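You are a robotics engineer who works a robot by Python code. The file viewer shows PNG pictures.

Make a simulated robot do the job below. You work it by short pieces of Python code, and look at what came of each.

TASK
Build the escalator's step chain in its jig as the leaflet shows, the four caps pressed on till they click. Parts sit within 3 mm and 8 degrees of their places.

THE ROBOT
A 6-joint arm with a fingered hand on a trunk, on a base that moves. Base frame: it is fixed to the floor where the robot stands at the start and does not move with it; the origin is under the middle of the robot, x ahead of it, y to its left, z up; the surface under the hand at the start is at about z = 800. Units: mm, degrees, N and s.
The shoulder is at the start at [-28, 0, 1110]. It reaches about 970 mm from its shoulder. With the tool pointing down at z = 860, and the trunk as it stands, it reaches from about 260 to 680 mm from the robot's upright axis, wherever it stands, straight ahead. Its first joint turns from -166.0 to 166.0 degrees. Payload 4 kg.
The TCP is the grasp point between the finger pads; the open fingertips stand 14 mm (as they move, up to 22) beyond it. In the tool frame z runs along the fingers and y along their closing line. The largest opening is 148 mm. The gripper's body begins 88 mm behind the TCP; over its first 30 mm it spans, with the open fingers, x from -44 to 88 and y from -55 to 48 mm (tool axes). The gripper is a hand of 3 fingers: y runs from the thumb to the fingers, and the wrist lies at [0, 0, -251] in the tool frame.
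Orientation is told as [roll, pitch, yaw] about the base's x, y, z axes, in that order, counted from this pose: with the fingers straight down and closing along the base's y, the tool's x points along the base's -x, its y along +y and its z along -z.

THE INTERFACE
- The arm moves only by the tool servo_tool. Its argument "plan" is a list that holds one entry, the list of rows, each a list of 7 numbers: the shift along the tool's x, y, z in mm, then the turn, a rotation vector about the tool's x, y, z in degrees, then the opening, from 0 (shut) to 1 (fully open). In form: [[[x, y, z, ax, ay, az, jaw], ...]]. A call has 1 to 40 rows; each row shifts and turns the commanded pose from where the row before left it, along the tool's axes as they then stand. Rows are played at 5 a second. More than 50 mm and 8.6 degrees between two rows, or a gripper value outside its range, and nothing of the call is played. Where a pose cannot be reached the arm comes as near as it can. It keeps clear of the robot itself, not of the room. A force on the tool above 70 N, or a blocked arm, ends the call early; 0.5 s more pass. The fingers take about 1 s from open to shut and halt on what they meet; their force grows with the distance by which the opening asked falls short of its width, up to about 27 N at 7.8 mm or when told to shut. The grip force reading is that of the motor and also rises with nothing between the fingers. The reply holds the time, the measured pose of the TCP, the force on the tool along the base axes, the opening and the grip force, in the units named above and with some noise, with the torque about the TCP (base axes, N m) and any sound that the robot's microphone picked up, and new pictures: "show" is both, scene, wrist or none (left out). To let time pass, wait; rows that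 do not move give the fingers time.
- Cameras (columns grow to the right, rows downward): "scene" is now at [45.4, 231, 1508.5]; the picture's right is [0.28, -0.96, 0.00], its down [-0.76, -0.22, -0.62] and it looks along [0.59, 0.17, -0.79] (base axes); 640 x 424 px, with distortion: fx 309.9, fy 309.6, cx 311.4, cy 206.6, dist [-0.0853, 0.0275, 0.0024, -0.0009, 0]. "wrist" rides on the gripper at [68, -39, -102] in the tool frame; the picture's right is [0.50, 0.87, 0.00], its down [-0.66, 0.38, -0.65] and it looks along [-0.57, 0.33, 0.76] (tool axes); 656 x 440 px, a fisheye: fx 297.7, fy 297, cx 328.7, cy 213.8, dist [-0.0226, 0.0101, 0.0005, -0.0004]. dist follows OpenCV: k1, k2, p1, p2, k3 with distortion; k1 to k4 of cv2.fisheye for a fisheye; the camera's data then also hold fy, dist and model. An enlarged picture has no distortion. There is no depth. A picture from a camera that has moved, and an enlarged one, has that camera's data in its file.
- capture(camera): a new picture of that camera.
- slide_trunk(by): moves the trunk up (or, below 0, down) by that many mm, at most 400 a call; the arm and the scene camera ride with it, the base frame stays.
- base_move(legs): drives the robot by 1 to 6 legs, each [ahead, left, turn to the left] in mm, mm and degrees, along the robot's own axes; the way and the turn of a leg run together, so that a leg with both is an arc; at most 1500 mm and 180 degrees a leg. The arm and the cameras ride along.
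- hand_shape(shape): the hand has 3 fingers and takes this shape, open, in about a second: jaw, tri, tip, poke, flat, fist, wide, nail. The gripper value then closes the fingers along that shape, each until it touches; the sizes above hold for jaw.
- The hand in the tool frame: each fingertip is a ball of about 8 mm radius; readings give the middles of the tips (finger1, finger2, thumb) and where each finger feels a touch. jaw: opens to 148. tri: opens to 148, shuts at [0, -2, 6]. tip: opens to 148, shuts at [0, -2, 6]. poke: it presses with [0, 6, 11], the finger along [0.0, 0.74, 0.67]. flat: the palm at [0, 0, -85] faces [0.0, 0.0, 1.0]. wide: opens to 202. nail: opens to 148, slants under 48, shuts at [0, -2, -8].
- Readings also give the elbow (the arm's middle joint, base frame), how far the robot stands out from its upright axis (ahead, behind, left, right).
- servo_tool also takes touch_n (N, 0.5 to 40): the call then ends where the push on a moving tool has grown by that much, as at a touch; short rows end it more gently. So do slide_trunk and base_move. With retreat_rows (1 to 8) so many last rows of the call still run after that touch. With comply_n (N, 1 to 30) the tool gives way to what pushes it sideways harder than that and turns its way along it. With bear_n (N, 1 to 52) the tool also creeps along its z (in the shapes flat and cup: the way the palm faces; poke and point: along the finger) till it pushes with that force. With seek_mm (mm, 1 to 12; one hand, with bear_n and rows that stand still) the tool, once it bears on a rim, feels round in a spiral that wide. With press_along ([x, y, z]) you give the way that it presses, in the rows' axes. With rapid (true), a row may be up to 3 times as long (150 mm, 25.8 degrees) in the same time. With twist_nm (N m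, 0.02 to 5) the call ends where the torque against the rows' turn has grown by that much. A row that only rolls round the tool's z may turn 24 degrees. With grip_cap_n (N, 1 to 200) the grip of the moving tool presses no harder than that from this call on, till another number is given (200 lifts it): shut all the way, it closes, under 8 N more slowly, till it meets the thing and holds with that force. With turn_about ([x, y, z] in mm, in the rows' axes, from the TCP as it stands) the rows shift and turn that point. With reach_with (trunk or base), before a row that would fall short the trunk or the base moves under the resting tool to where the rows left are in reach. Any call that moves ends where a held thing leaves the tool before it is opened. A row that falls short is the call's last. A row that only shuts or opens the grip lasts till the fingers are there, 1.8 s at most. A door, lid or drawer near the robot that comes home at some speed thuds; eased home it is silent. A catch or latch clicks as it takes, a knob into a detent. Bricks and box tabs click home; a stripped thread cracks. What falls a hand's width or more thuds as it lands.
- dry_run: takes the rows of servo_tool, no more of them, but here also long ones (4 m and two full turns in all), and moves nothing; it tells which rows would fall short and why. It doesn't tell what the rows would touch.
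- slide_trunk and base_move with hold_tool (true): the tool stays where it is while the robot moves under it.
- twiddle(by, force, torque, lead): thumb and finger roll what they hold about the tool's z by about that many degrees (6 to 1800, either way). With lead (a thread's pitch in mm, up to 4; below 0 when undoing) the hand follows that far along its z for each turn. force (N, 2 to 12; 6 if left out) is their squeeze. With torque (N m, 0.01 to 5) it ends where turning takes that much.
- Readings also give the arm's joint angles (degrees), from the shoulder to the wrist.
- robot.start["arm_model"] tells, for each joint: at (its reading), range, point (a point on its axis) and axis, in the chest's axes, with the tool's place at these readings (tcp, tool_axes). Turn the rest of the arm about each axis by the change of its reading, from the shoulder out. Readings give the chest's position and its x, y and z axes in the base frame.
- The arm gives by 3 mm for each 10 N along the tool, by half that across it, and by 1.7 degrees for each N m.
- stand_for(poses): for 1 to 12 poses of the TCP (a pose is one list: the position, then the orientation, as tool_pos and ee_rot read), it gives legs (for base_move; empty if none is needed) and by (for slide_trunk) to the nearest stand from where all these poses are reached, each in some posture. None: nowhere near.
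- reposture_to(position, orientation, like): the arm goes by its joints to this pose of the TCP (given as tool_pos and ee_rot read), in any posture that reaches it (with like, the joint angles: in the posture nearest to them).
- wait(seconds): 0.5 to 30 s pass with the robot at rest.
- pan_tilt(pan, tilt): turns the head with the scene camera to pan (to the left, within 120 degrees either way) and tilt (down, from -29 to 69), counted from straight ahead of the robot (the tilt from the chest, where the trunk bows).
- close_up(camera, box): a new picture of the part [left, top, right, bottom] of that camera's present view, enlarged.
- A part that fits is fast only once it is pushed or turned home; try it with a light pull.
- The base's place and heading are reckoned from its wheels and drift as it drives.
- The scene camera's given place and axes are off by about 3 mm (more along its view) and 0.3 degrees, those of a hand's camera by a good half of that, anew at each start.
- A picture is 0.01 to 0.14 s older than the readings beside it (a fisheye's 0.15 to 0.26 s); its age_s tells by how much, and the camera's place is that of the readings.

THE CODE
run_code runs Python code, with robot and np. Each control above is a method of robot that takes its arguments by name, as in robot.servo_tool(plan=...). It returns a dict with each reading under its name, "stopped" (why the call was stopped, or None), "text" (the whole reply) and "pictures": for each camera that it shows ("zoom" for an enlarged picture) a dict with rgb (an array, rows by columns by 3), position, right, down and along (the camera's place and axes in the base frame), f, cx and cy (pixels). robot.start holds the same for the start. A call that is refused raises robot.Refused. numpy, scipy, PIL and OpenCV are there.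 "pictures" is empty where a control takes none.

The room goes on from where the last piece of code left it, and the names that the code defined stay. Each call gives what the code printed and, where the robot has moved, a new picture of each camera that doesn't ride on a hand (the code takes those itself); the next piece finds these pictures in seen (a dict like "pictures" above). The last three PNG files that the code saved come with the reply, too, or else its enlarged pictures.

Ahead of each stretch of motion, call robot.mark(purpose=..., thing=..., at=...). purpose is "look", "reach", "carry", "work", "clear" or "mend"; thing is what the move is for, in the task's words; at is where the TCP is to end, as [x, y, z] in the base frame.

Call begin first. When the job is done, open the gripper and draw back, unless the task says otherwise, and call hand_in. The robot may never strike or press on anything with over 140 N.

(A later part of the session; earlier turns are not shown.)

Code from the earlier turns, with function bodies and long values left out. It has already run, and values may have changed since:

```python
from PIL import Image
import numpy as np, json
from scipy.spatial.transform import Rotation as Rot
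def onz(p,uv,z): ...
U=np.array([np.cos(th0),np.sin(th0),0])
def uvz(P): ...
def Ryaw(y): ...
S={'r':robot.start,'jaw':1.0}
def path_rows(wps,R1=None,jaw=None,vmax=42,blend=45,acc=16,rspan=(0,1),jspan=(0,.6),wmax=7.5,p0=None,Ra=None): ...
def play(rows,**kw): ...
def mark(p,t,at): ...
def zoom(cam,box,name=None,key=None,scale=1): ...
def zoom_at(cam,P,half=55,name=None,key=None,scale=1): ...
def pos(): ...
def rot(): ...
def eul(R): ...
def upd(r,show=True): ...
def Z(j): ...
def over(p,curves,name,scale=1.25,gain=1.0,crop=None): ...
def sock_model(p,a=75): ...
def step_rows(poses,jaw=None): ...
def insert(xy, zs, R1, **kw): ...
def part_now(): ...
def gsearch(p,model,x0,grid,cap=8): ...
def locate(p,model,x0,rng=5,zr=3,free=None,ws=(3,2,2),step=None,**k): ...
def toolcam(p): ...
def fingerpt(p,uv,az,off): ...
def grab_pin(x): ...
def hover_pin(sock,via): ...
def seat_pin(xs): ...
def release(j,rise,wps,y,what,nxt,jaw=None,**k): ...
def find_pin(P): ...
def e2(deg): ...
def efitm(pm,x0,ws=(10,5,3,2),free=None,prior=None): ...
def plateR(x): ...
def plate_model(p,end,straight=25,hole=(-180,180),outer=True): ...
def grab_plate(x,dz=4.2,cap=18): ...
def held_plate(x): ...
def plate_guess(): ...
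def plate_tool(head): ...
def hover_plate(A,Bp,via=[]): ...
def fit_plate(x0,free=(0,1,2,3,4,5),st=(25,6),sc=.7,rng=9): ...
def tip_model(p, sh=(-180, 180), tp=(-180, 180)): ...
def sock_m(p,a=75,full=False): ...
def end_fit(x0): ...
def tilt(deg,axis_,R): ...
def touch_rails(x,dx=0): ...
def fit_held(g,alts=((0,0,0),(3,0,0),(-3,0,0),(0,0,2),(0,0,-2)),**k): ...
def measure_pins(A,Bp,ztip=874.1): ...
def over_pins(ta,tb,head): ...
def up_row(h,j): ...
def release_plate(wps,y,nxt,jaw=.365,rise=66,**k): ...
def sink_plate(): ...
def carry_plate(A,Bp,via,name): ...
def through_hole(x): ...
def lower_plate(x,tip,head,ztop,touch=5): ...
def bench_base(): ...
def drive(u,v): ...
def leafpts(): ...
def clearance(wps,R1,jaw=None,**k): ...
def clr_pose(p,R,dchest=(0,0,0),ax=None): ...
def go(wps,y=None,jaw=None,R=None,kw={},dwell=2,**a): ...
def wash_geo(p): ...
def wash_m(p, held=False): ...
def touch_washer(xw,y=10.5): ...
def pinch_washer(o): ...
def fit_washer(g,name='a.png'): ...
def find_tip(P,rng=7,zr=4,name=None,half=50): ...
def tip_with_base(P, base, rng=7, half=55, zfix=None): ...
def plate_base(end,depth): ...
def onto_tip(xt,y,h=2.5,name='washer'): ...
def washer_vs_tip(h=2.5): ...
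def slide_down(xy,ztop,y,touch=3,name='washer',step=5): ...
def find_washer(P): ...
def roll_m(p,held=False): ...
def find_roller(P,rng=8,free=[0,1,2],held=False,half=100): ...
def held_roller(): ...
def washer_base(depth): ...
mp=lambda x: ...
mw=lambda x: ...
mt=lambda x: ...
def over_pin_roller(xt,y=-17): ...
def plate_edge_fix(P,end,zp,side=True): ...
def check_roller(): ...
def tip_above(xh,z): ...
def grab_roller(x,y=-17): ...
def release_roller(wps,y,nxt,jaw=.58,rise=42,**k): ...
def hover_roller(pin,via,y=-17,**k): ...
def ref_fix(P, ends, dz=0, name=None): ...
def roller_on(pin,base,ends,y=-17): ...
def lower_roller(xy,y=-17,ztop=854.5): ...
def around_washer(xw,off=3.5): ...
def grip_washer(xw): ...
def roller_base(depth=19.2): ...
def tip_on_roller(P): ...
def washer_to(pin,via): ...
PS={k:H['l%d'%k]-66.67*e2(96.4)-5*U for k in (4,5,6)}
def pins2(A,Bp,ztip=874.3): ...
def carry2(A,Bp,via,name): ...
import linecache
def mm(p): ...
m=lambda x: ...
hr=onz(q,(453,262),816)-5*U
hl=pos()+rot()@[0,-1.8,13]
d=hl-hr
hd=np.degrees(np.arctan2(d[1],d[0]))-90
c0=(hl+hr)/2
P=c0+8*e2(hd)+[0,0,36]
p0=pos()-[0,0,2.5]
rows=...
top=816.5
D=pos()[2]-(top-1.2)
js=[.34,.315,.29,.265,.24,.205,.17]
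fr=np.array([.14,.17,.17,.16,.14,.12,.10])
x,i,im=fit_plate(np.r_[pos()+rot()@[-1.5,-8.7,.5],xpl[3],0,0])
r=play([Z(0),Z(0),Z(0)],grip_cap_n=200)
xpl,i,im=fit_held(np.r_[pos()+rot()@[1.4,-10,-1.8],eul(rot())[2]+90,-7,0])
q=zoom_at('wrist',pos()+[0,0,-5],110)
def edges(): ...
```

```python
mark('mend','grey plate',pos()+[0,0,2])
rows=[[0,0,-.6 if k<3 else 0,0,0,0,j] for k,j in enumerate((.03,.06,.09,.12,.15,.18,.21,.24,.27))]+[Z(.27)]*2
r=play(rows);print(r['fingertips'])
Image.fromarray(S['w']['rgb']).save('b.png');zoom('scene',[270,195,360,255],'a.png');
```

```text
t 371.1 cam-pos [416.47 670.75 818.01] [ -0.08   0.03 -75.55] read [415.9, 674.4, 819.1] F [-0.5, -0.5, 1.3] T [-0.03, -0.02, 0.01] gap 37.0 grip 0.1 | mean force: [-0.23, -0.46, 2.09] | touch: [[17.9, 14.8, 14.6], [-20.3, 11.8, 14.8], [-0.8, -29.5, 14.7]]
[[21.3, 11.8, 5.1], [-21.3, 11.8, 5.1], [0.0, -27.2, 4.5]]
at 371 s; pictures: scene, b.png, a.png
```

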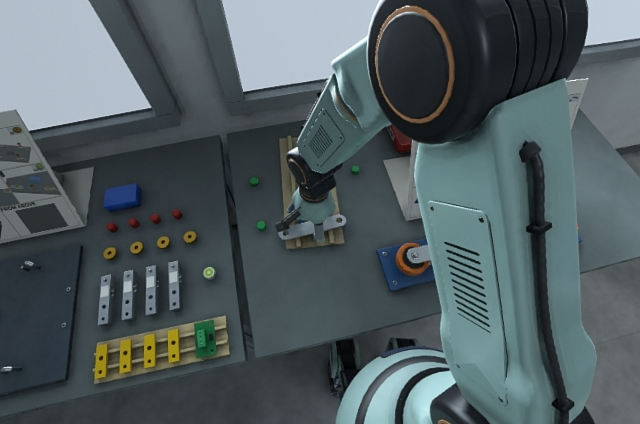

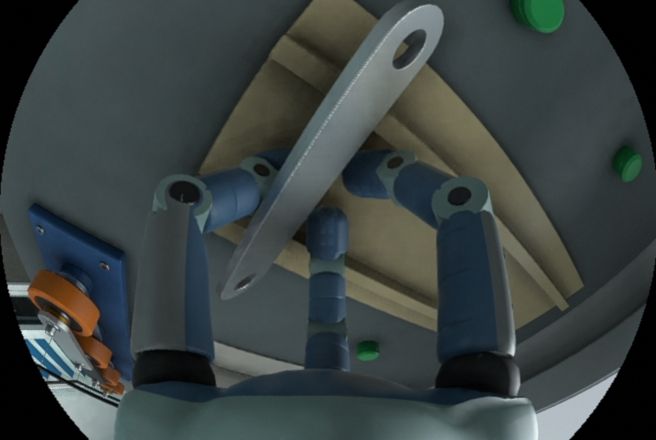

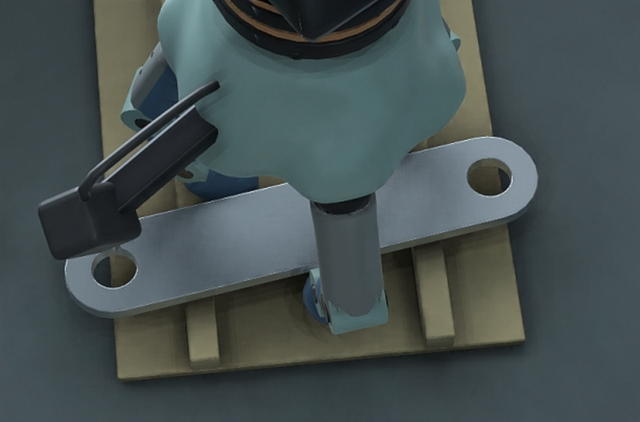

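```python
best=None
for roll in (25,32,39,46):
  for yy in (-8,-12):
    g=np.r_[pos()+rot()@[1.5,yy,0],14.4,roll,0];g[2]=811.5+16.85*np.sin(np.radians(roll))+5*np.cos(np.radians(roll))
    x,i,im=fit_plate(g);print(roll,yy,x,i)
    if best is None or i['inl']>best[1]['inl']: best=(x,i,im)
x,i,im=best;held_plate(x);print(x,S['ho'],edges());Image.fromarray(im).save('a.png')
```

```text
Traceback (most recent call last):
  File "code169", line 5, in <module>
    x,i,im=fit_plate(g);print(roll,yy,x,i)
           ~~~~~~~~~^^^
  File "code47", line 10, in fit_plate
    x,i=efitm(pm,x1,ws=(12,7,4,2),free=free);return x,i,np.hstack([over(p,m(x),None,sc,1.3) for p,m in pm])
        ~~~~~^^^^^^^^^^^^^^^^^^^^^^^^^^^^^^^
  File "code38", line 18, in efitm
    D=[edges(p,m(x),w) for p,m in pm]
       ~~~~~^^^^^^^^^^
TypeError: edges() takes 0 positional arguments but 3 were given
at 371 s; pictures: 1131_zoom.png, 1133_zoom.png
```

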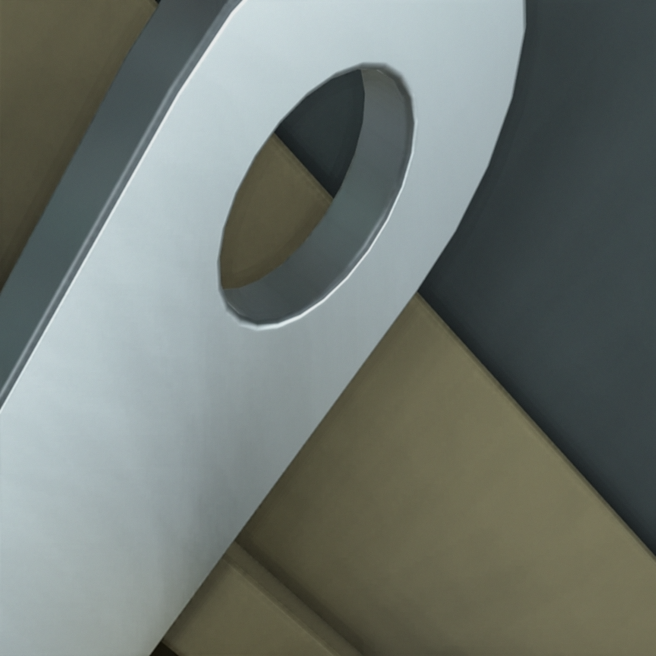

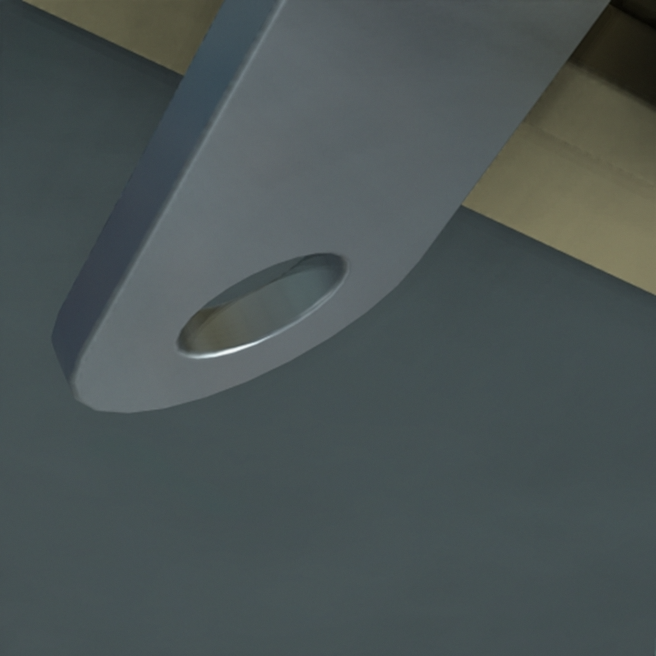

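```python
import ast
top_edges=lambda:[(S['ho']+S['hR'][:,0]*16.85*s).round(1) for s in (-1,1)]
cand=[]
for k in sorted([k for k in linecache.cache if k.startswith('code')],key=lambda s:int(s[4:])):
    src=''.join(linecache.cache[k][2])
    try: t=ast.parse(src)
    except: continue
    for n in t.body:
        if isinstance(n,ast.FunctionDef) and n.name=='edges' and len(n.args.args)>=3: cand.append((k,ast.get_source_segment(src,n)))
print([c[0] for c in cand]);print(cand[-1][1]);exec(cand[-1][1],globals())
best=None
for roll in (32,40,48):
  for yy in (-8,-12):
    g=np.r_[pos()+rot()@[1.5,yy,0],14.4,roll,0];g[2]=811.5+16.85*np.sin(np.radians(roll))+5*np.cos(np.radians(roll))
    x,i,im=fit_plate(g);print(roll,yy,x,i)
    if best is None or i['inl']>best[1]['inl']: best=(x,i,im)
x,i,im=best;held_plate(x);print(x,S['ho'],top_edges());Image.fromarray(im).save('a.png')
```

```text
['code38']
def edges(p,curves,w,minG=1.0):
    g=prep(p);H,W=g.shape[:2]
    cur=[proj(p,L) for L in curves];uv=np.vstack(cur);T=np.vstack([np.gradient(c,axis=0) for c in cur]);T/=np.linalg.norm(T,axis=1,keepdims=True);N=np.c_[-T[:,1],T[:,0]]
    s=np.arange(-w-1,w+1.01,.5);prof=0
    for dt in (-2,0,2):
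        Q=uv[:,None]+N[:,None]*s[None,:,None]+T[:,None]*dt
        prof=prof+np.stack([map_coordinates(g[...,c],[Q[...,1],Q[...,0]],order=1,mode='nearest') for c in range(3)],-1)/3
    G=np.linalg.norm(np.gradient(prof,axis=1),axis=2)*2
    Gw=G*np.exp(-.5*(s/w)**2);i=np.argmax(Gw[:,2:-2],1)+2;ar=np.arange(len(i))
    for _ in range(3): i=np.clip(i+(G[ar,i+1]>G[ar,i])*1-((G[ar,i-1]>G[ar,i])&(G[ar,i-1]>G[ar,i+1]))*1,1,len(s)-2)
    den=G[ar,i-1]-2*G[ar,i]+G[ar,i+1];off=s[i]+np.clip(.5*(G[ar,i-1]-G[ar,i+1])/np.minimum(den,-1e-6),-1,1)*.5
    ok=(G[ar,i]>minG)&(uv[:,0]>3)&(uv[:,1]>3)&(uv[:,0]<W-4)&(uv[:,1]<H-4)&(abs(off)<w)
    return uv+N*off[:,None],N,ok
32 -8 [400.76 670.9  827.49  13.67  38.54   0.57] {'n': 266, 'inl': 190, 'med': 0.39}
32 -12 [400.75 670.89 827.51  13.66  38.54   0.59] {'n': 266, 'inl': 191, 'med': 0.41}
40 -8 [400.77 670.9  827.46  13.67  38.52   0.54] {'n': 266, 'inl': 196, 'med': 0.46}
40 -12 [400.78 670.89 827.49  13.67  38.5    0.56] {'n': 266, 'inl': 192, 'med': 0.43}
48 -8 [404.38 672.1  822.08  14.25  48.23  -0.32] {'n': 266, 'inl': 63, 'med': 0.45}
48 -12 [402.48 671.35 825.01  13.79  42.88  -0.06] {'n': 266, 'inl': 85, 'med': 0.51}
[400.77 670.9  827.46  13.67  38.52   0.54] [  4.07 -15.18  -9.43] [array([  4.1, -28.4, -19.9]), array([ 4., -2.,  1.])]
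at 371 s; pictures: a.png
```

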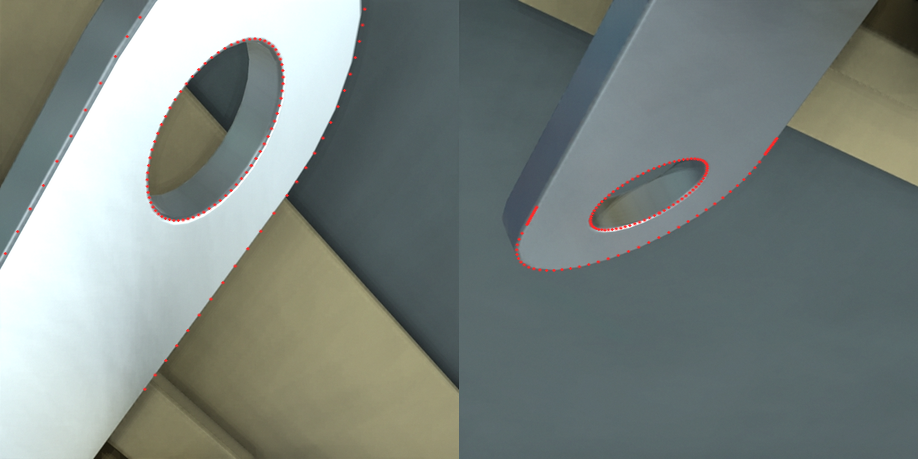

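```python
mark('mend','grey plate',pos()+rot()@[1.5,-14,-11])
rows=[[.2,-2,-1,0,0,0,.275],[.2,-2.5,-.5,0,0,0,.28],[.2,-2.5,-.5,0,0,0,.285],[.2,-2.2,-1.2,0,0,0,.29],[.2,-1.8,-2.4,0,0,0,.30],[.2,-1.4,-2.6,0,0,0,.325],[.2,-1.1,-2,0,0,0,.35],[.1,-.6,-.8,0,0,0,.365],Z(.365),Z(.365)]
r=play(rows);print(r['fingertips'])
x,i,im=fit_held(np.r_[(pos()+rot()@[2.5,-8,0])[:2],816.5,13.7,0,0],alts=((0,0,0),(8,0,2),(16,0,4)));print(uvz(x[:3]),'offset along rack',(x[:3]-PS[4])@e2(96.4))
Image.fromarray(im).save('a.png');Image.fromarray(S['w']['rgb']).save('b.png')
```

```text
t 373.6 cam-pos [402.4  671.2  828.36] [ -0.05   0.01 -75.59] read [400.7, 672.2, 828.3] F [-0.6, -0.3, -0.1] T [0.0, 0.0, 0.0] gap 53.3 grip 0.2 | mean force: [-0.21, 0.24, -0.16]
[[30.2, 17.4, 6.1], [-29.8, 18.5, 6.3], [0.4, -35.0, 5.9]]
plate [395.79 673.29 817.05  14.48   0.53   0.08] {'n': 266, 'inl': 200, 'med': 0.55} in hand [ 3.67 -5.88 11.31] tips [[30.2, 17.4, 6.1], [-29.8, 18.5, 6.3], [0.4, -35.0, 5.9]]
[538.09 566.06 817.05] offset along rack 5.403620454799992
at 374 s; pictures: scene, a.png, b.png
```

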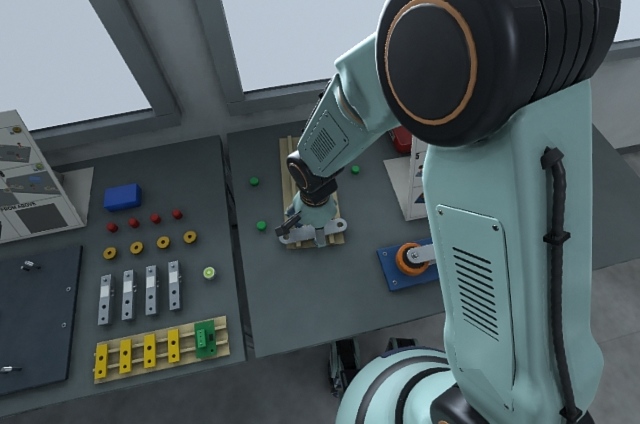

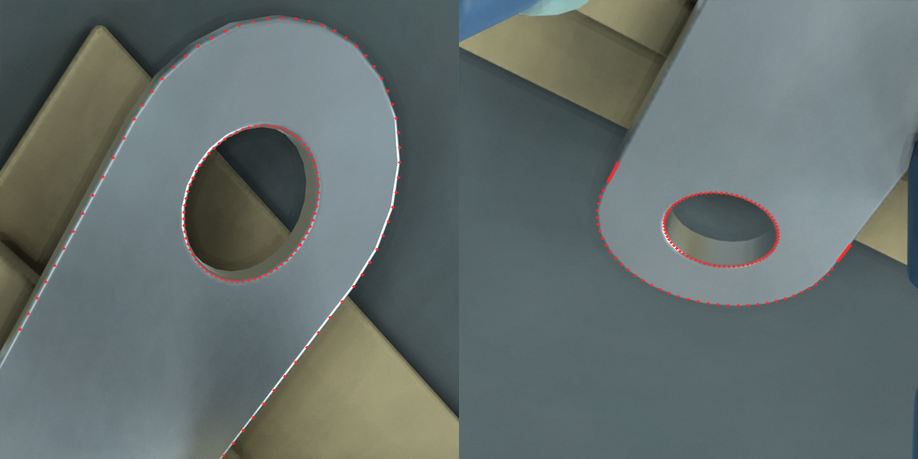

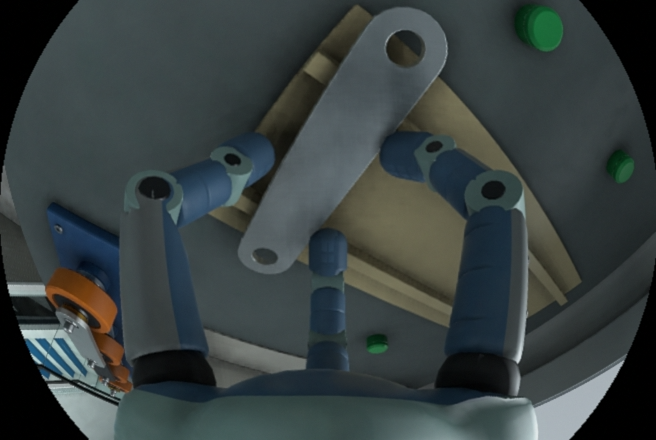

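```python
c1=x[:3].copy();h1=x[3];c2=PS[4]-153*e2(6.4)+0.*e2(96.4);c2[2]=c1[2];print(uvz(c2))
def over_plate(c,h,dz): return (c+8.3*e2(h)+[0,0,dz],Ryaw(h-90))
seq=[(0,10.4,.345),(0,10.2,.31),(0,10,.28),(.15,9.8,.265),(.45,9.2,.26),(.75,8.2,.26),(.93,7.2,.26),(1,6.4,.26)]
rows=step_rows([over_plate(c1+(c2-c1)*f,h1+(6.4-h1)*f,dz) for f,dz,j in seq])
for rw,(f,dz,j) in zip(rows,seq): rw[6]=j
mark('mend','grey plate',over_plate(c2,6.4,6.4)[0]);r=play(rows+[Z(.26)],grip_cap_n=4.5);print(r['fingertips'])
x,i,im=fit_held(np.r_[(pos()+rot()@[0,-8.3,0])[:2],816.5,6.6,0,0],alts=((0,0,0),));print(uvz(x[:3]),'offset along rack',(x[:3]-PS[4])@e2(96.4))
q=zoom_at('wrist',pos()+[0,0,-5],110);Image.fromarray(np.hstack([im,over(q,[],None,.7,1.5)])).save('a.png')
```

```text
[548.34 559.42 817.05]
t 375.8 cam-pos [413.99 667.76 827.41] [ -0.73   0.09 -83.38] read [411.6, 671.9, 827.9] F [-4.5, 0.0, 11.6] T [-0.03, 0.27, 0.0] gap 42.4 grip 4.5 | touch: [[18.6, 6.8, 10.0], [-18.9, 7.4, 10.9], [0.8, -27.6, 9.8]]
[[18.9, 11.8, 4.4], [-19.7, 13.1, 4.1], [-0.7, -29.0, 4.7]]
plate [404.45 668.44 816.78   9.06   0.8    0.12] {'n': 266, 'inl': 192, 'med': 0.4} in hand [ 1.76 -9.26 10.74] tips [[18.9, 11.8, 4.4], [-19.7, 13.1, 4.1], [-0.7, -29.0, 4.7]]
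[545.43 559.38 816.78] offset along rack -0.38040104848037565
at 376 s; pictures: scene, a.png
```

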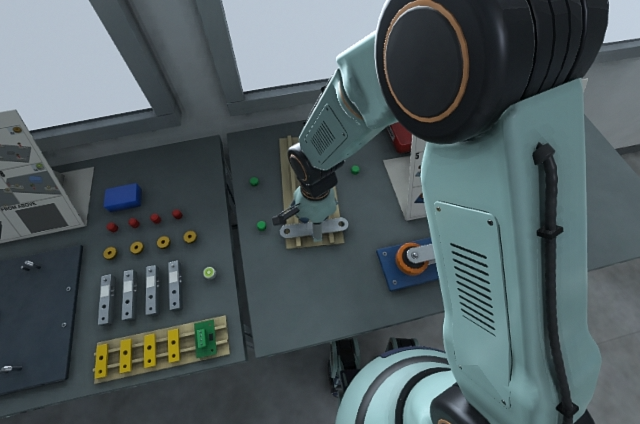

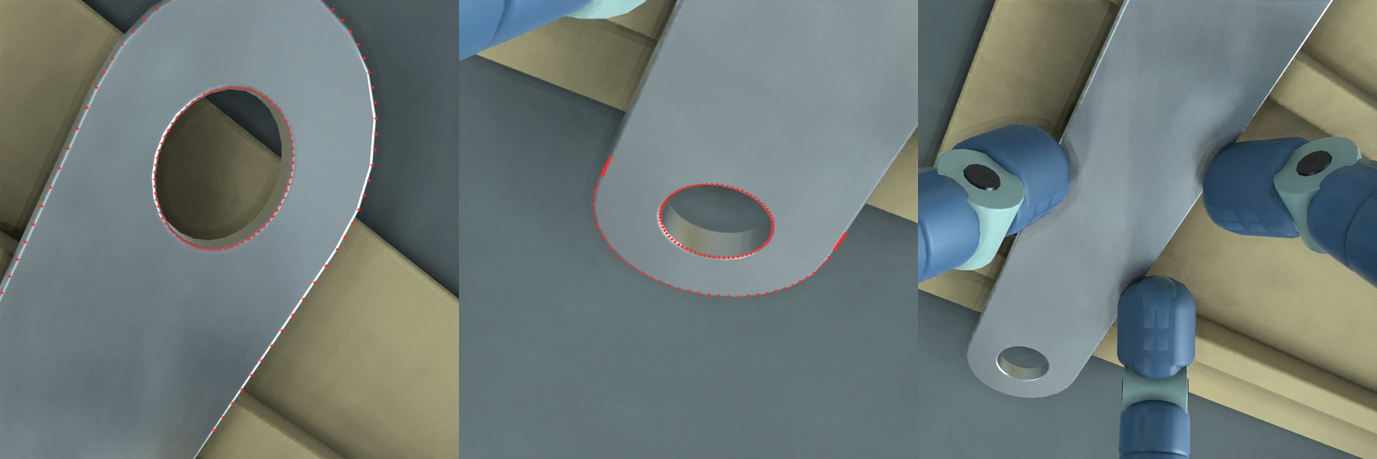

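```python
R1=Ryaw(x[3]-90);c=np.array(x[:3])+7.9*e2(x[3])-1.0*e2(x[3]+90);mark('mend','grey plate',c+[0,0,8.5])
r=play([up_row(3,.33),up_row(2,.365),Z(.365)])
r=play(step_rows([(c+[0,0,h],R1) for h in (11.5,10,8.5,7,5.5,4)]),touch_n=3.5);print(r['fingertips'])
xpl,i,im=fit_plate(x,free=(0,1,2,3));o=rot().T@(xpl[:3]-pos());print(xpl,i,o);q=zoom_at('wrist',pos()+[0,0,-5],130,'a.png')
```

```text
t 376.8 cam-pos [416.66 668.15 827.71] [ -0.07   0.03 -83.57] read [415.0, 670.4, 829.5] F [-0.2, 0.0, -0.1] T [0.0, 0.02, 0.01] gap 54.0 grip 0.1 | touch: [-, [-32.0, 12.1, 14.2], -]
t 378.4 cam-pos [411.02 669.08 826.53] [ -0.12  -0.01 -81.04] read [409.9, 671.1, 826.9] F [-1.7, 1.0, 1.9] T [0.0, -0.05, 0.03] gap 54.6 grip 0.0 | touch: [-, [-33.0, 13.7, 14.2], -] | stopped in row 6: the force on the tool changed by as much as was asked; the commanded pose now lies on the row's line, as far along as the tool got
[[30.1, 17.6, 6.1], [-30.7, 17.4, 5.8], [-0.4, -35.0, 6.1]]
[404.35 668.89 816.75   8.26   0.8    0.12] {'n': 266, 'inl': 213, 'med': 0.4} [ 0.84 -6.6   9.79]
at 378 s; pictures: scene, a.png
```

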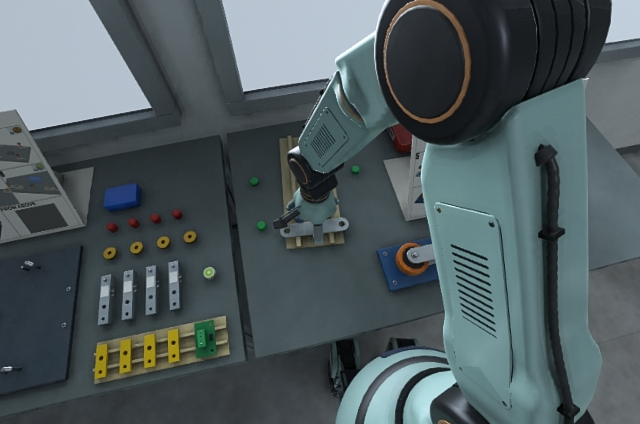

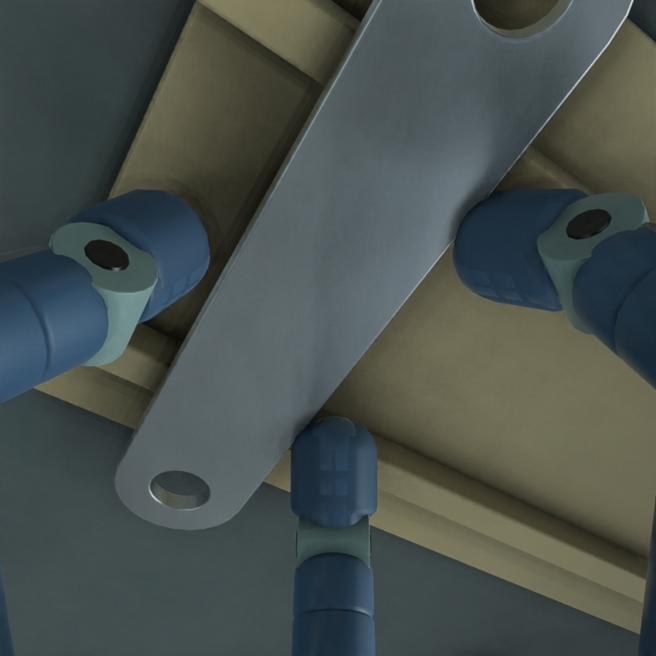

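```python
mark('mend','grey plate',pos()+[0,0,-8])
r=play([[1.2,1.8,1.0,0,0,-.8*0,.36],[0,.2,1.4,0,0,0,.335],[0,0,1.5,0,0,0,.305],[0,0,1.4,0,0,0,.275],[0,0,1.4,0,0,0,.24],[0,0,1.3,0,0,0,.205],[0,0,1.2,0,0,0,.17]],grip_cap_n=4.5);print(r['fingertips'])
x,i,im=fit_held(np.r_[(pos()+rot()@[0,-8.6,0])[:2],816.5,8.6,0,0],alts=((0,0,0),))
x2,i2,_=fit_plate(np.r_[x[:4],0,0],free=(0,1,2,3));print(rot().T@(x2[:3]-pos()),i2)
q=zoom_at('wrist',pos()+[0,0,-5],110);Image.fromarray(np.hstack([im,over(q,[],None,.7,1.5)])).save('a.png')
```

```text
t 380.1 cam-pos [414.07 670.31 818.02] [ -0.04   0.04 -81.02] read [412.6, 672.7, 819.8] F [-0.6, 0.1, 4.5] T [-0.01, 0.03, 0.01] gap 45.8 grip 4.8 | touch: [[22.8, 9.2, 5.2], [-23.1, 8.2, 5.1], [0.0, -25.9, 5.9]]
[[22.8, 15.2, 5.2], [-23.7, 13.3, 5.3], [0.2, -30.7, 7.0]]
plate [405.95 668.91 814.99   8.35   0.45   0.09] {'n': 266, 'inl': 197, 'med': 0.4} in hand [-0.12 -8.24  3.04] tips [[22.8, 15.2, 5.2], [-23.7, 13.3, 5.3], [0.2, -30.7, 7.0]]
[-0.14 -8.17  3.25] {'n': 266, 'inl': 202, 'med': 0.52}
at 380 s; pictures: scene, a.png
```

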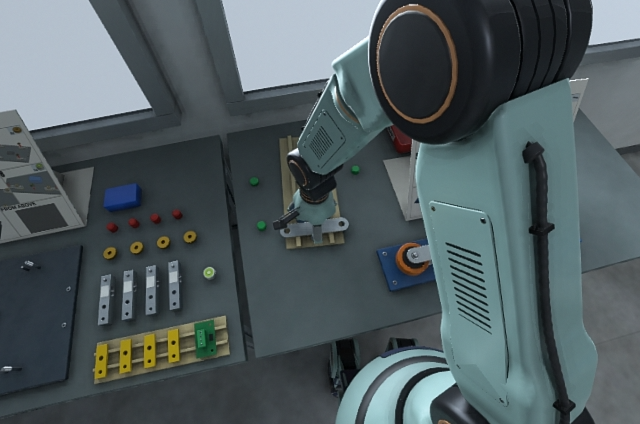

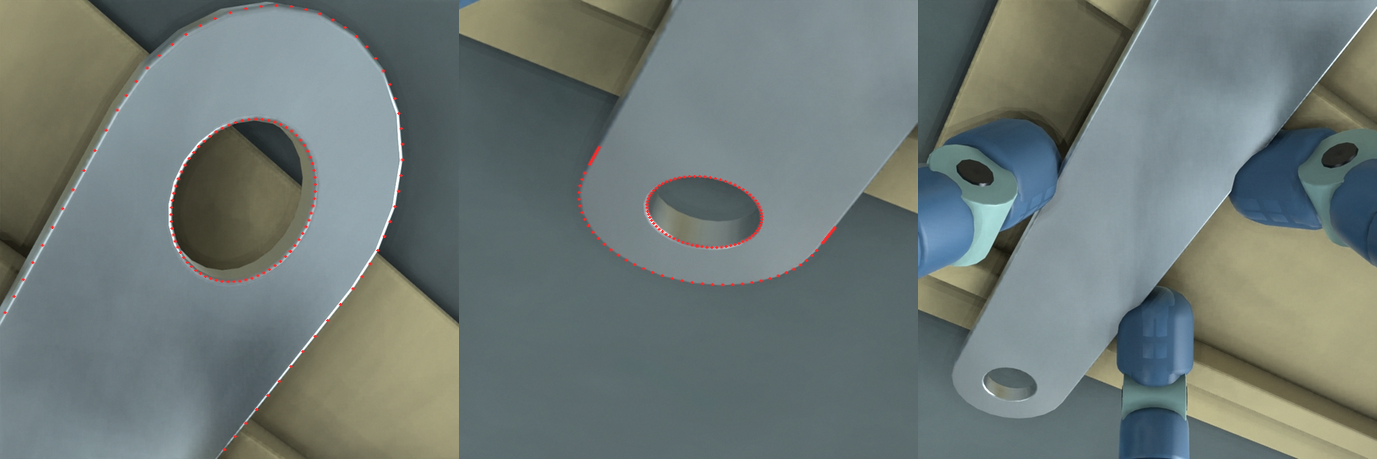

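```python
r=play([[0,0,1.0,0,0,0,.17],Z(.17)]);print(r['fingertips'])
for k in range(2):
    x,i,im=fit_held(np.r_[(pos()+rot()@[0,-8.3,0])[:2],pos()[2]-2.3,8.6,0,0],alts=((0,0,0),))
    x2,i2,_=fit_plate(np.r_[x[:4],0,0],free=(0,1,2,3));print(rot().T@(x2[:3]-pos()),i2)
```

```text
t 380.7 cam-pos [412.14 671.85 817.66] [ -0.03   0.18 -81.02] read [412.0, 672.3, 819.3] F [1.0, -0.5, 4.1] T [0.01, 0.03, 0.01] gap 45.1 grip 4.5 | touch: [[23.8, 8.5, 4.5], [-23.4, 7.6, 4.8], [-0.3, -27.0, 6.1]]
[[22.8, 15.2, 5.2], [-23.5, 13.9, 5.9], [-0.2, -31.9, 6.3]]
plate [403.68 670.12 816.77   8.32   0.46   0.23] {'n': 266, 'inl': 195, 'med': 0.39} in hand [-0.39 -8.62  0.89] tips [[22.8, 15.2, 5.2], [-23.5, 13.9, 5.9], [-0.2, -31.9, 6.3]]
[-0.43 -8.53  1.27] {'n': 266, 'inl': 192, 'med': 0.53}
plate [403.67 670.12 816.78   8.32   0.45   0.23] {'n': 266, 'inl': 195, 'med': 0.39} in hand [-0.39 -8.63  0.88] tips [[22.8, 15.2, 5.2], [-23.5, 13.9, 5.9], [-0.2, -31.9, 6.3]]
[-0.43 -8.53  1.27] {'n': 266, 'inl': 193, 'med': 0.52}
at 381 s; pictures: scene, 1211_zoom.png, 1213_zoom.png, 1215_zoom.png
```

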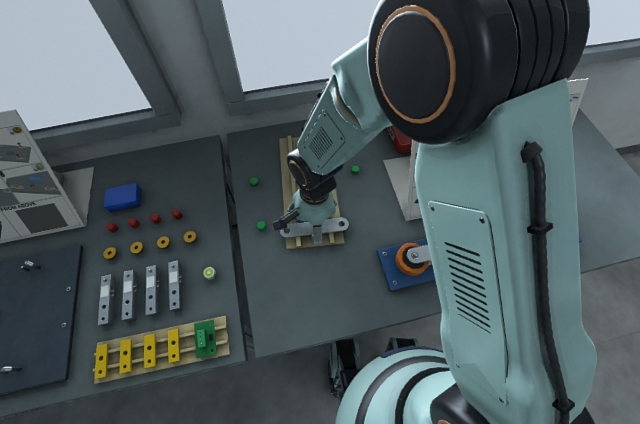

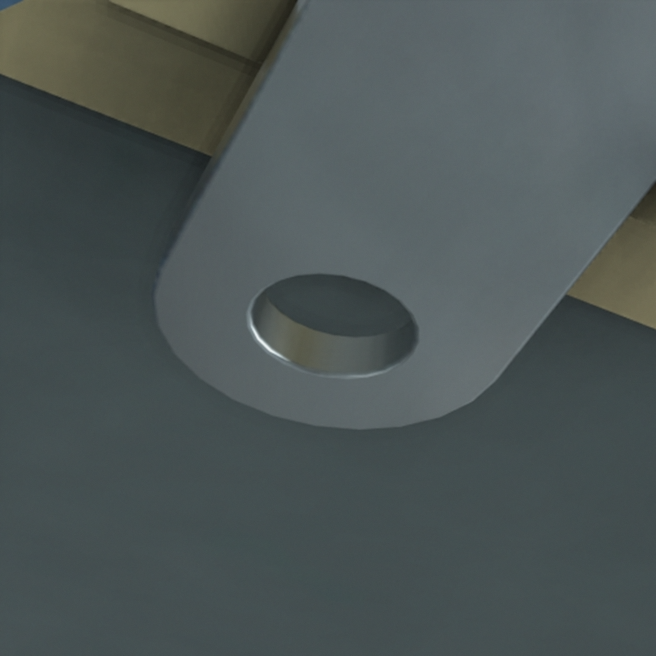

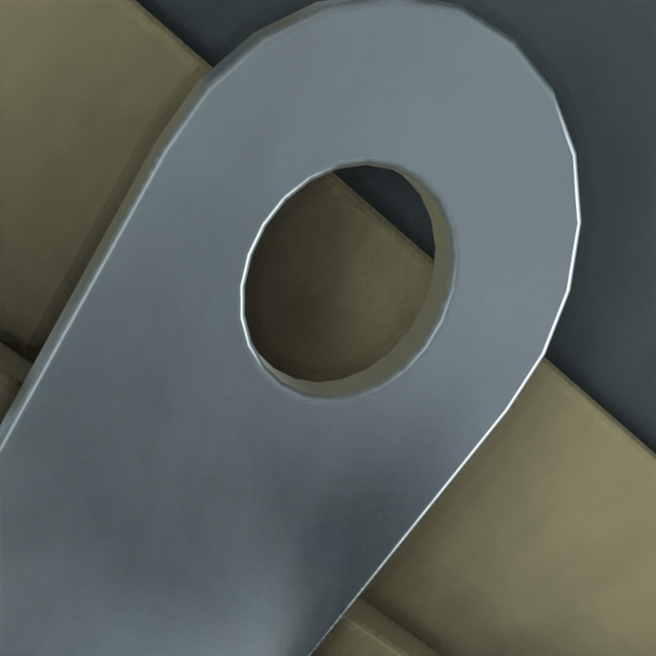

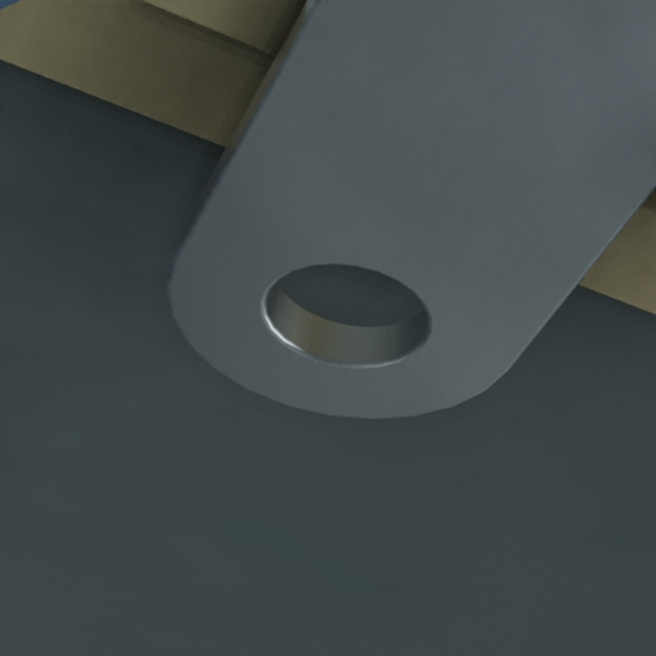

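```python
r=play([[0,0,-1.2,0,0,0,.29],[0,0,-1.2,0,0,0,.315],[0,0,-1,0,0,0,.315],Z(.315),[0,0,.5,0,0,0,.28],[0,0,.7,0,0,0,.24],[0,0,.7,0,0,0,.205],[0,0,.5,0,0,0,.17],Z(.17),Z(.17)],grip_cap_n=4.5);print(r['fingertips'])
x,i,im=fit_held(np.r_[(pos()+rot()@[0,-8.3,0])[:2],pos()[2]-2.3,8.6,0,0],alts=((0,0,0),))
x2,i2,_=fit_plate(np.r_[x[:4],0,0],free=(0,1,2,3));print(rot().T@(x2[:3]-pos()),i2);Image.fromarray(im).save('a.png')
```

```text
t 383.0 cam-pos [411.88 671.65 817.5 ] [ -0.09   0.12 -81.  ] read [411.8, 672.1, 819.2] F [0.5, -1.3, 2.5] T [-0.02, 0.02, -0.01] gap 44.9 grip 4.6 | mean force: [0.1, -0.51, 2.58] | touch: [[21.3, 8.2, 4.3], [-21.1, 6.7, 4.1], [0.4, -28.5, 5.7]]
[[21.1, 13.6, 5.0], [-21.0, 14.3, 5.2], [-0.2, -31.9, 6.3]]
plate [403.01 669.68 816.82   8.32   0.48   0.19] {'n': 266, 'inl': 192, 'med': 0.35} in hand [-0.56 -9.07  0.69] tips [[21.1, 13.6, 5.0], [-21.0, 14.3, 5.2], [-0.2, -31.9, 6.3]]
[-0.6  -8.98  1.  ] {'n': 266, 'inl': 197, 'med': 0.52}
at 383 s; pictures: scene, a.png
```

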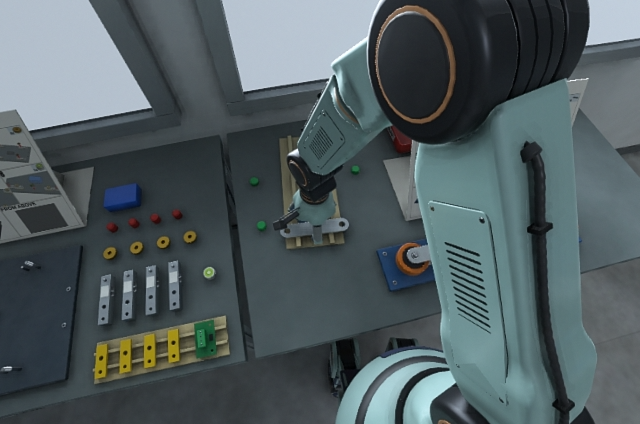

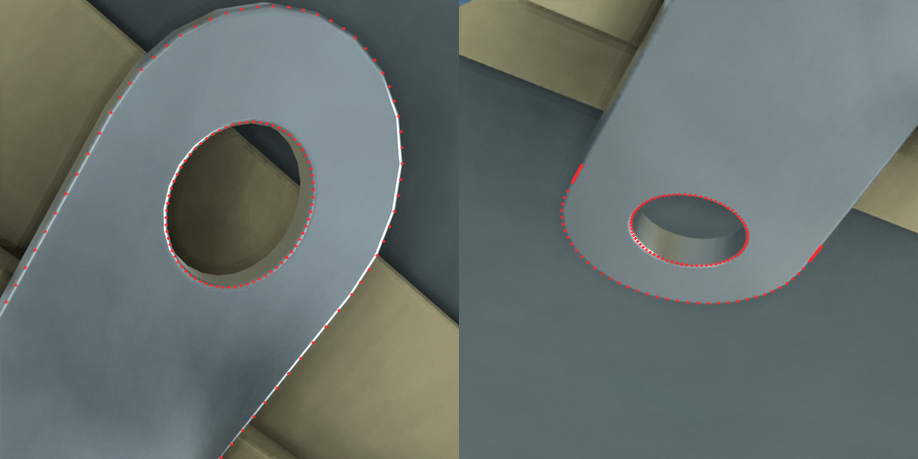

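```python
r=play([Z(0),Z(0),Z(0)],grip_cap_n=200)
xpl,i,im=fit_held(np.r_[pos()+rot()@[-.4,-10,-1.2],eul(rot())[2]+89.3,-6,0]);held_plate(xpl)
q=zoom_at('wrist',pos()+[0,0,-5],110);Image.fromarray(np.hstack([im,over(q,[],None,.7,1.5)])).save('a.png')
print('top edges in tool',top_edges())
```

```text
t 384.3 cam-pos [413.8  669.47 815.92] [  0.03  -0.08 -80.96] read [412.4, 674.1, 816.6] F [0.3, 0.1, 1.0] T [0.05, -0.02, 0.02] gap 7.0 grip 26.7 | mean force: [0.37, -0.14, 0.79] | touch: [-, -, [-0.5, -28.0, -30.8]]
plate [404.4  666.85 822.01   3.02  -0.45  -0.23] {'n': 266, 'inl': 37, 'med': 0.73} in hand [-1.11 -9.69 -6.09] tips [[5.2, 0.6, 1.4], [-5.9, -1.0, 0.5], [-0.4, -6.1, 1.8]]
top edges in tool [array([  0.7, -26.5,  -6. ]), array([-2.9,  7.1, -6.2])]
at 384 s; pictures: scene, a.png
```

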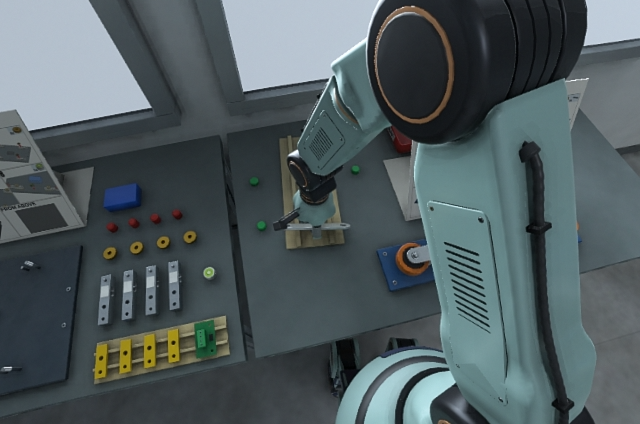

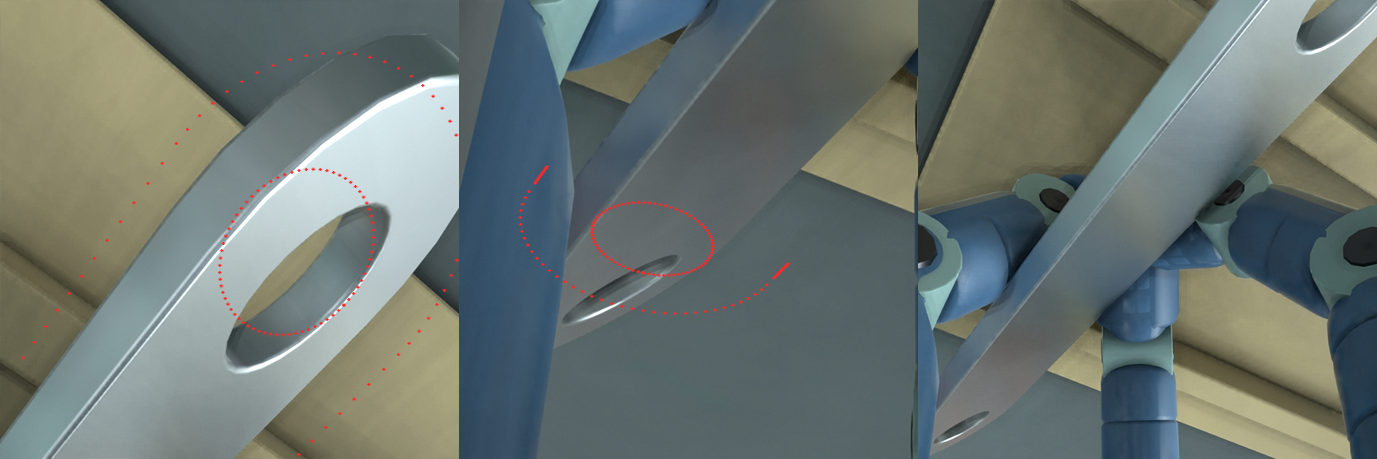

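```python
p1=PS[4]-128*e2(6.4);p1[2]=pos()[2]+2.2;R1=Ryaw(-83.6);p0=pos();Ra=rot();print(p1-p0);mark('mend','grey plate',p1)
rv=Rot.from_matrix(R1@Ra.T).as_rotvec()
rows=step_rows([(p0+(p1-p0)*[f,f,g],Rot.from_rotvec(rv*f).as_matrix()@Ra) for f,g in ((.08,.7),(.3,1),(.6,1),(.87,1),(1,1))],jaw=0)
rows+=[Z(j) for j in (.03,.06,.09,.12,.15,.18,.21,.24,.27)]+[Z(.27)]*2
r=play(rows);print(r['fingertips'])
best=None
for roll,yy,hd in ((38,-15,6.4),(30,-13,6.4),(46,-15,6.4),(38,-15,3)):
    g=np.r_[pos()+rot()@[0,yy,0],hd,roll,0];g[2]=812.5+16.85*np.sin(np.radians(roll))+5*np.cos(np.radians(roll))
    x,i,im=fit_plate(g)
    if best is None or i['inl']>best[1]['inl']: best=(x,i,im)
    if i['inl']>180: break
x,i,im=best;held_plate(x);print(x,i,S['ho'],top_edges(),'offset along rack',(x[:3]-PS[4])@e2(96.4));Image.fromarray(im).save('a.png');Image.fromarray(S['w']['rgb']).save('b.png')
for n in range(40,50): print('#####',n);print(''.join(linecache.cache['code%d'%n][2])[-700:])
```

```text
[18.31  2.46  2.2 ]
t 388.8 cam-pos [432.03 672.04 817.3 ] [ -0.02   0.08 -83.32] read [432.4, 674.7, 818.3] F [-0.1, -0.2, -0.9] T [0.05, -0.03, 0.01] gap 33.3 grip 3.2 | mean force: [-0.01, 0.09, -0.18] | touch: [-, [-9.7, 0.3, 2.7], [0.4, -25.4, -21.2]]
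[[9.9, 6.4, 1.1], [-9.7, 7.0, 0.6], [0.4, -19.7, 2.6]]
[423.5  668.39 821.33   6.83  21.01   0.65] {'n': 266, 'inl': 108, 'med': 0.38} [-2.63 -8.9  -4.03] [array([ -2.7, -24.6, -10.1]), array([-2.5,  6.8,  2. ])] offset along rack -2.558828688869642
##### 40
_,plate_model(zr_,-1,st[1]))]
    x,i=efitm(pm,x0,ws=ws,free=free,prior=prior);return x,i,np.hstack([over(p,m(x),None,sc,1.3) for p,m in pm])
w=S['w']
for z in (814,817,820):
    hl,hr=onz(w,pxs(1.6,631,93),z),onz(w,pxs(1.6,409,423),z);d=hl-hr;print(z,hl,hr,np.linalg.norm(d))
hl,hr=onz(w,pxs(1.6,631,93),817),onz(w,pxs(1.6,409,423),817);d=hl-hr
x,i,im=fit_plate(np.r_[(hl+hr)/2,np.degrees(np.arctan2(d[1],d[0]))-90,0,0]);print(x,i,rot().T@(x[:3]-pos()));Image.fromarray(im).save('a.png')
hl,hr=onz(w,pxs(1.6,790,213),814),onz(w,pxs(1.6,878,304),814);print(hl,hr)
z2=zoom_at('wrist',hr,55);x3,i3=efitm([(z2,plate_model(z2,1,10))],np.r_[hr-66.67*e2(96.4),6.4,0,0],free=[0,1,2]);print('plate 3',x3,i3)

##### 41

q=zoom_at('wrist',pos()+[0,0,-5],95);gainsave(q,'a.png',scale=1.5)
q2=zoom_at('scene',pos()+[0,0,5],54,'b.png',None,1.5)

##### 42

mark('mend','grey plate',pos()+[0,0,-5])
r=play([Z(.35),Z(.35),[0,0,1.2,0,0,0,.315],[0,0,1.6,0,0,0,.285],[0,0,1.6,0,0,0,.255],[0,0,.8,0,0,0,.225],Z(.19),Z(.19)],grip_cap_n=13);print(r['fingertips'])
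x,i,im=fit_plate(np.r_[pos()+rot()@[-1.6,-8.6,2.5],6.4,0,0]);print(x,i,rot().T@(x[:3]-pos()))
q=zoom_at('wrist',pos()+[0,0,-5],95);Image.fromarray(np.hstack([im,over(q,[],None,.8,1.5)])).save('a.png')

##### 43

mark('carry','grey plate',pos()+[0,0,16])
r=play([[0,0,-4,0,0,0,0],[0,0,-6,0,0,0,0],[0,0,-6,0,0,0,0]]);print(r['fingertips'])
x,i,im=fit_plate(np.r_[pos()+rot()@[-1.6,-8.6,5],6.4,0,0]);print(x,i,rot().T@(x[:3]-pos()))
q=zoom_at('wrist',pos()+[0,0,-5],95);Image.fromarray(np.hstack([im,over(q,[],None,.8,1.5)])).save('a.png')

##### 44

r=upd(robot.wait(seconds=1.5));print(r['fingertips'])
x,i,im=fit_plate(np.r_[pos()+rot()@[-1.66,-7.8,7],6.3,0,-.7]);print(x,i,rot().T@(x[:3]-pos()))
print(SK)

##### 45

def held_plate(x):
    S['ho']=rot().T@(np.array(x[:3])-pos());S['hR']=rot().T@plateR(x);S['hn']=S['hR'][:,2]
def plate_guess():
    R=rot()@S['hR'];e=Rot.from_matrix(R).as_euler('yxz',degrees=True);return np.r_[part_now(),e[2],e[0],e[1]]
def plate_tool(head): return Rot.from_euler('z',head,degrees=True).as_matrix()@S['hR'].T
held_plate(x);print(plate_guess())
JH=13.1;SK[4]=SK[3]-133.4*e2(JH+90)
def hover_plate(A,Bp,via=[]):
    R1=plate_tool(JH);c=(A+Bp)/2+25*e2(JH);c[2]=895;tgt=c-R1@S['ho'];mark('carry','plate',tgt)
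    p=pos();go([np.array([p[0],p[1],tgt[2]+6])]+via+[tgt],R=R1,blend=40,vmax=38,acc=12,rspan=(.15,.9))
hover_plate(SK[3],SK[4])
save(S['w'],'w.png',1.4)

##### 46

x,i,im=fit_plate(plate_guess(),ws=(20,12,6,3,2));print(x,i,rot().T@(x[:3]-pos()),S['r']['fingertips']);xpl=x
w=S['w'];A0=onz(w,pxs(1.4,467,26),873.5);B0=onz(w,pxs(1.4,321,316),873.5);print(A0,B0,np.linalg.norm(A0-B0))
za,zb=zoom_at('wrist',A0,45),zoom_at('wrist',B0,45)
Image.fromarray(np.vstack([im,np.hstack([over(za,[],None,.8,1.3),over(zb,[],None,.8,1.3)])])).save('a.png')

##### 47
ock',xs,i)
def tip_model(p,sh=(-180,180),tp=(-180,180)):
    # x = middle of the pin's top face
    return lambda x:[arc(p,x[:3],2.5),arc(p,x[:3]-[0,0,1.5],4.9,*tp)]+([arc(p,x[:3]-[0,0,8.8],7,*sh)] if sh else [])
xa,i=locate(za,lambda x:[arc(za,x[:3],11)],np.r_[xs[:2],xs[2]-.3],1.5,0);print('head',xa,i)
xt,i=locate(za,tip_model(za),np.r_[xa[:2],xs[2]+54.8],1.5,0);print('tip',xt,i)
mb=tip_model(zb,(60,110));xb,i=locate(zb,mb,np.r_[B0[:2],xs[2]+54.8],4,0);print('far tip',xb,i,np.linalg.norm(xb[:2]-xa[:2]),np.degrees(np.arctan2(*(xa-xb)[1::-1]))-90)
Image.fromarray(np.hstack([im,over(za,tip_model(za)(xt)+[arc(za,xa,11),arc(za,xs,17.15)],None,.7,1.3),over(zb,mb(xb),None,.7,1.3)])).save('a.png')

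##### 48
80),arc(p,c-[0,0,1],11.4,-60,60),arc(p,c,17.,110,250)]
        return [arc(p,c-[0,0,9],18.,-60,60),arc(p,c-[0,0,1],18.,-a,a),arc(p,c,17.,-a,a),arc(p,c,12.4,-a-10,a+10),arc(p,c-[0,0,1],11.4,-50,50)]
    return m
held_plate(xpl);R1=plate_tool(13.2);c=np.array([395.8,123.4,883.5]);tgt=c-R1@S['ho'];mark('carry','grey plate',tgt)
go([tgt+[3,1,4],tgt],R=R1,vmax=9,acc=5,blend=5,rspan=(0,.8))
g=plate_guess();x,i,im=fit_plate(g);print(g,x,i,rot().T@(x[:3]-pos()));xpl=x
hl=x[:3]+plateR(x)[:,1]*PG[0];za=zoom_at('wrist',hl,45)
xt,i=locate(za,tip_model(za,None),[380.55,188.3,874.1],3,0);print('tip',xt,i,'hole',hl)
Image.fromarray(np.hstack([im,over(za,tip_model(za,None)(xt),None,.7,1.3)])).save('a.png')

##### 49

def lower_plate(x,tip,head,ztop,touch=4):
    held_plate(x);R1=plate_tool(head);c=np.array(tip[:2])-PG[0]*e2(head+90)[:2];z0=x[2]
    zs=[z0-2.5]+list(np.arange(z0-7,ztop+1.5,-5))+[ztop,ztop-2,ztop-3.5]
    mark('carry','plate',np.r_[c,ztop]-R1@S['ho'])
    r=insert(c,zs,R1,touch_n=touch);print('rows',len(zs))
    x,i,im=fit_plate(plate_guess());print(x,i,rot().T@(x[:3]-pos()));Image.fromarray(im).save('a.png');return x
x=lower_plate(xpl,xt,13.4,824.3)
at 389 s; pictures: scene, a.png, b.png
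```

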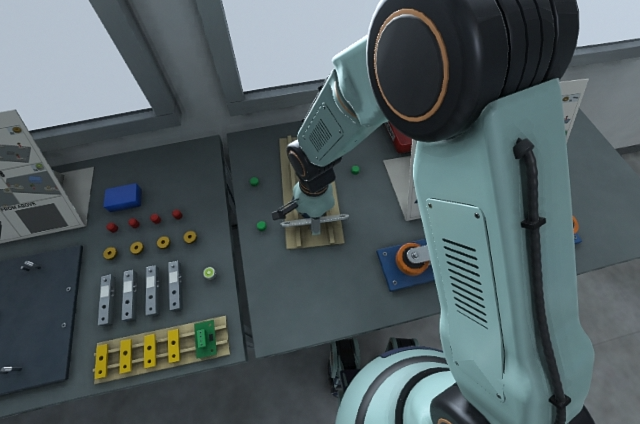

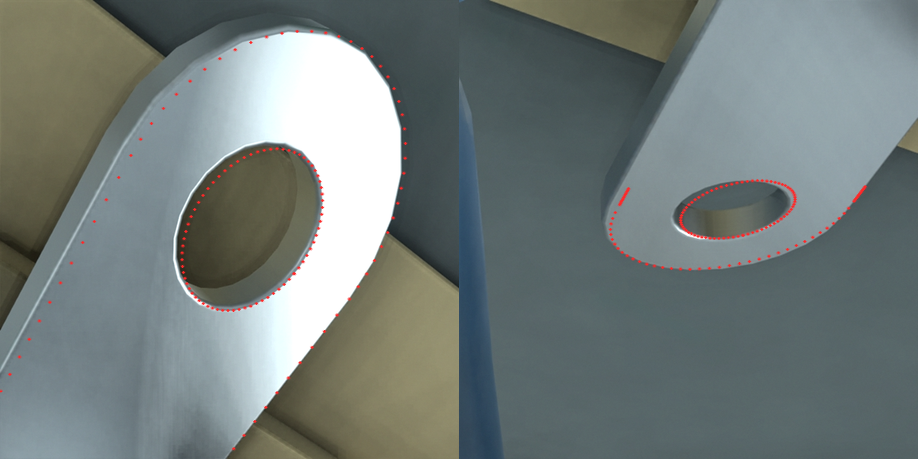

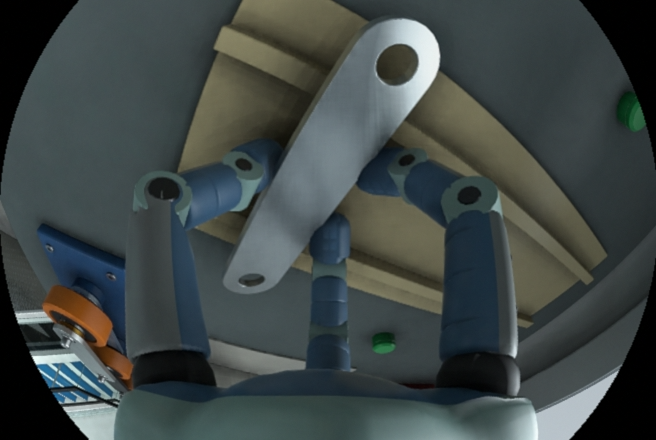

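```python
r=upd(robot.wait(seconds=.5));print(r['fingertips'])
best=None
for roll,yy,zz in ((21,-9,-4),(15,-9,-3),(10,-9,-2),(27,-10,-6),(15,-9,-6),(4,-9,0)):
    g=np.r_[pos()+rot()@[-2.6,yy,zz],6.8,roll,.5]
    x,i,im=fit_plate(g)
    if best is None or i['inl']>best[1]['inl']: best=(x,i,im)
    if i['inl']>180: break
x,i,im=best;held_plate(x);print(x,i,S['ho'],top_edges(),'offset along rack',(x[:3]-PS[4])@e2(96.4));Image.fromarray(im).save('a.png');Image.fromarray(S['w']['rgb']).save('b.png')
```

```text
t 389.3 cam-pos [431.8  672.03 817.39] [ -0.03   0.07 -83.32] read [432.1, 674.7, 818.4] F [-1.0, -0.3, -0.2] T [0.0, -0.01, 0.01] gap 32.3 grip 0.1 | mean force: [0.09, -0.41, -0.25] | touch: [-, -, [-0.5, -29.1, -17.3]]
[[16.7, 10.0, 5.3], [-17.3, 9.5, 5.1], [-0.2, -25.5, 4.8]]
[416.67 667.87 828.51   8.79  31.83   1.36] {'n': 266, 'inl': 68, 'med': 0.85} [ -2.36 -15.52 -11.11] [array([ -3.1, -29.8, -20. ]), array([-1.6, -1.2, -2.2])] offset along rack -2.306934022972459
at 390 s; pictures: scene, a.png, b.png
```

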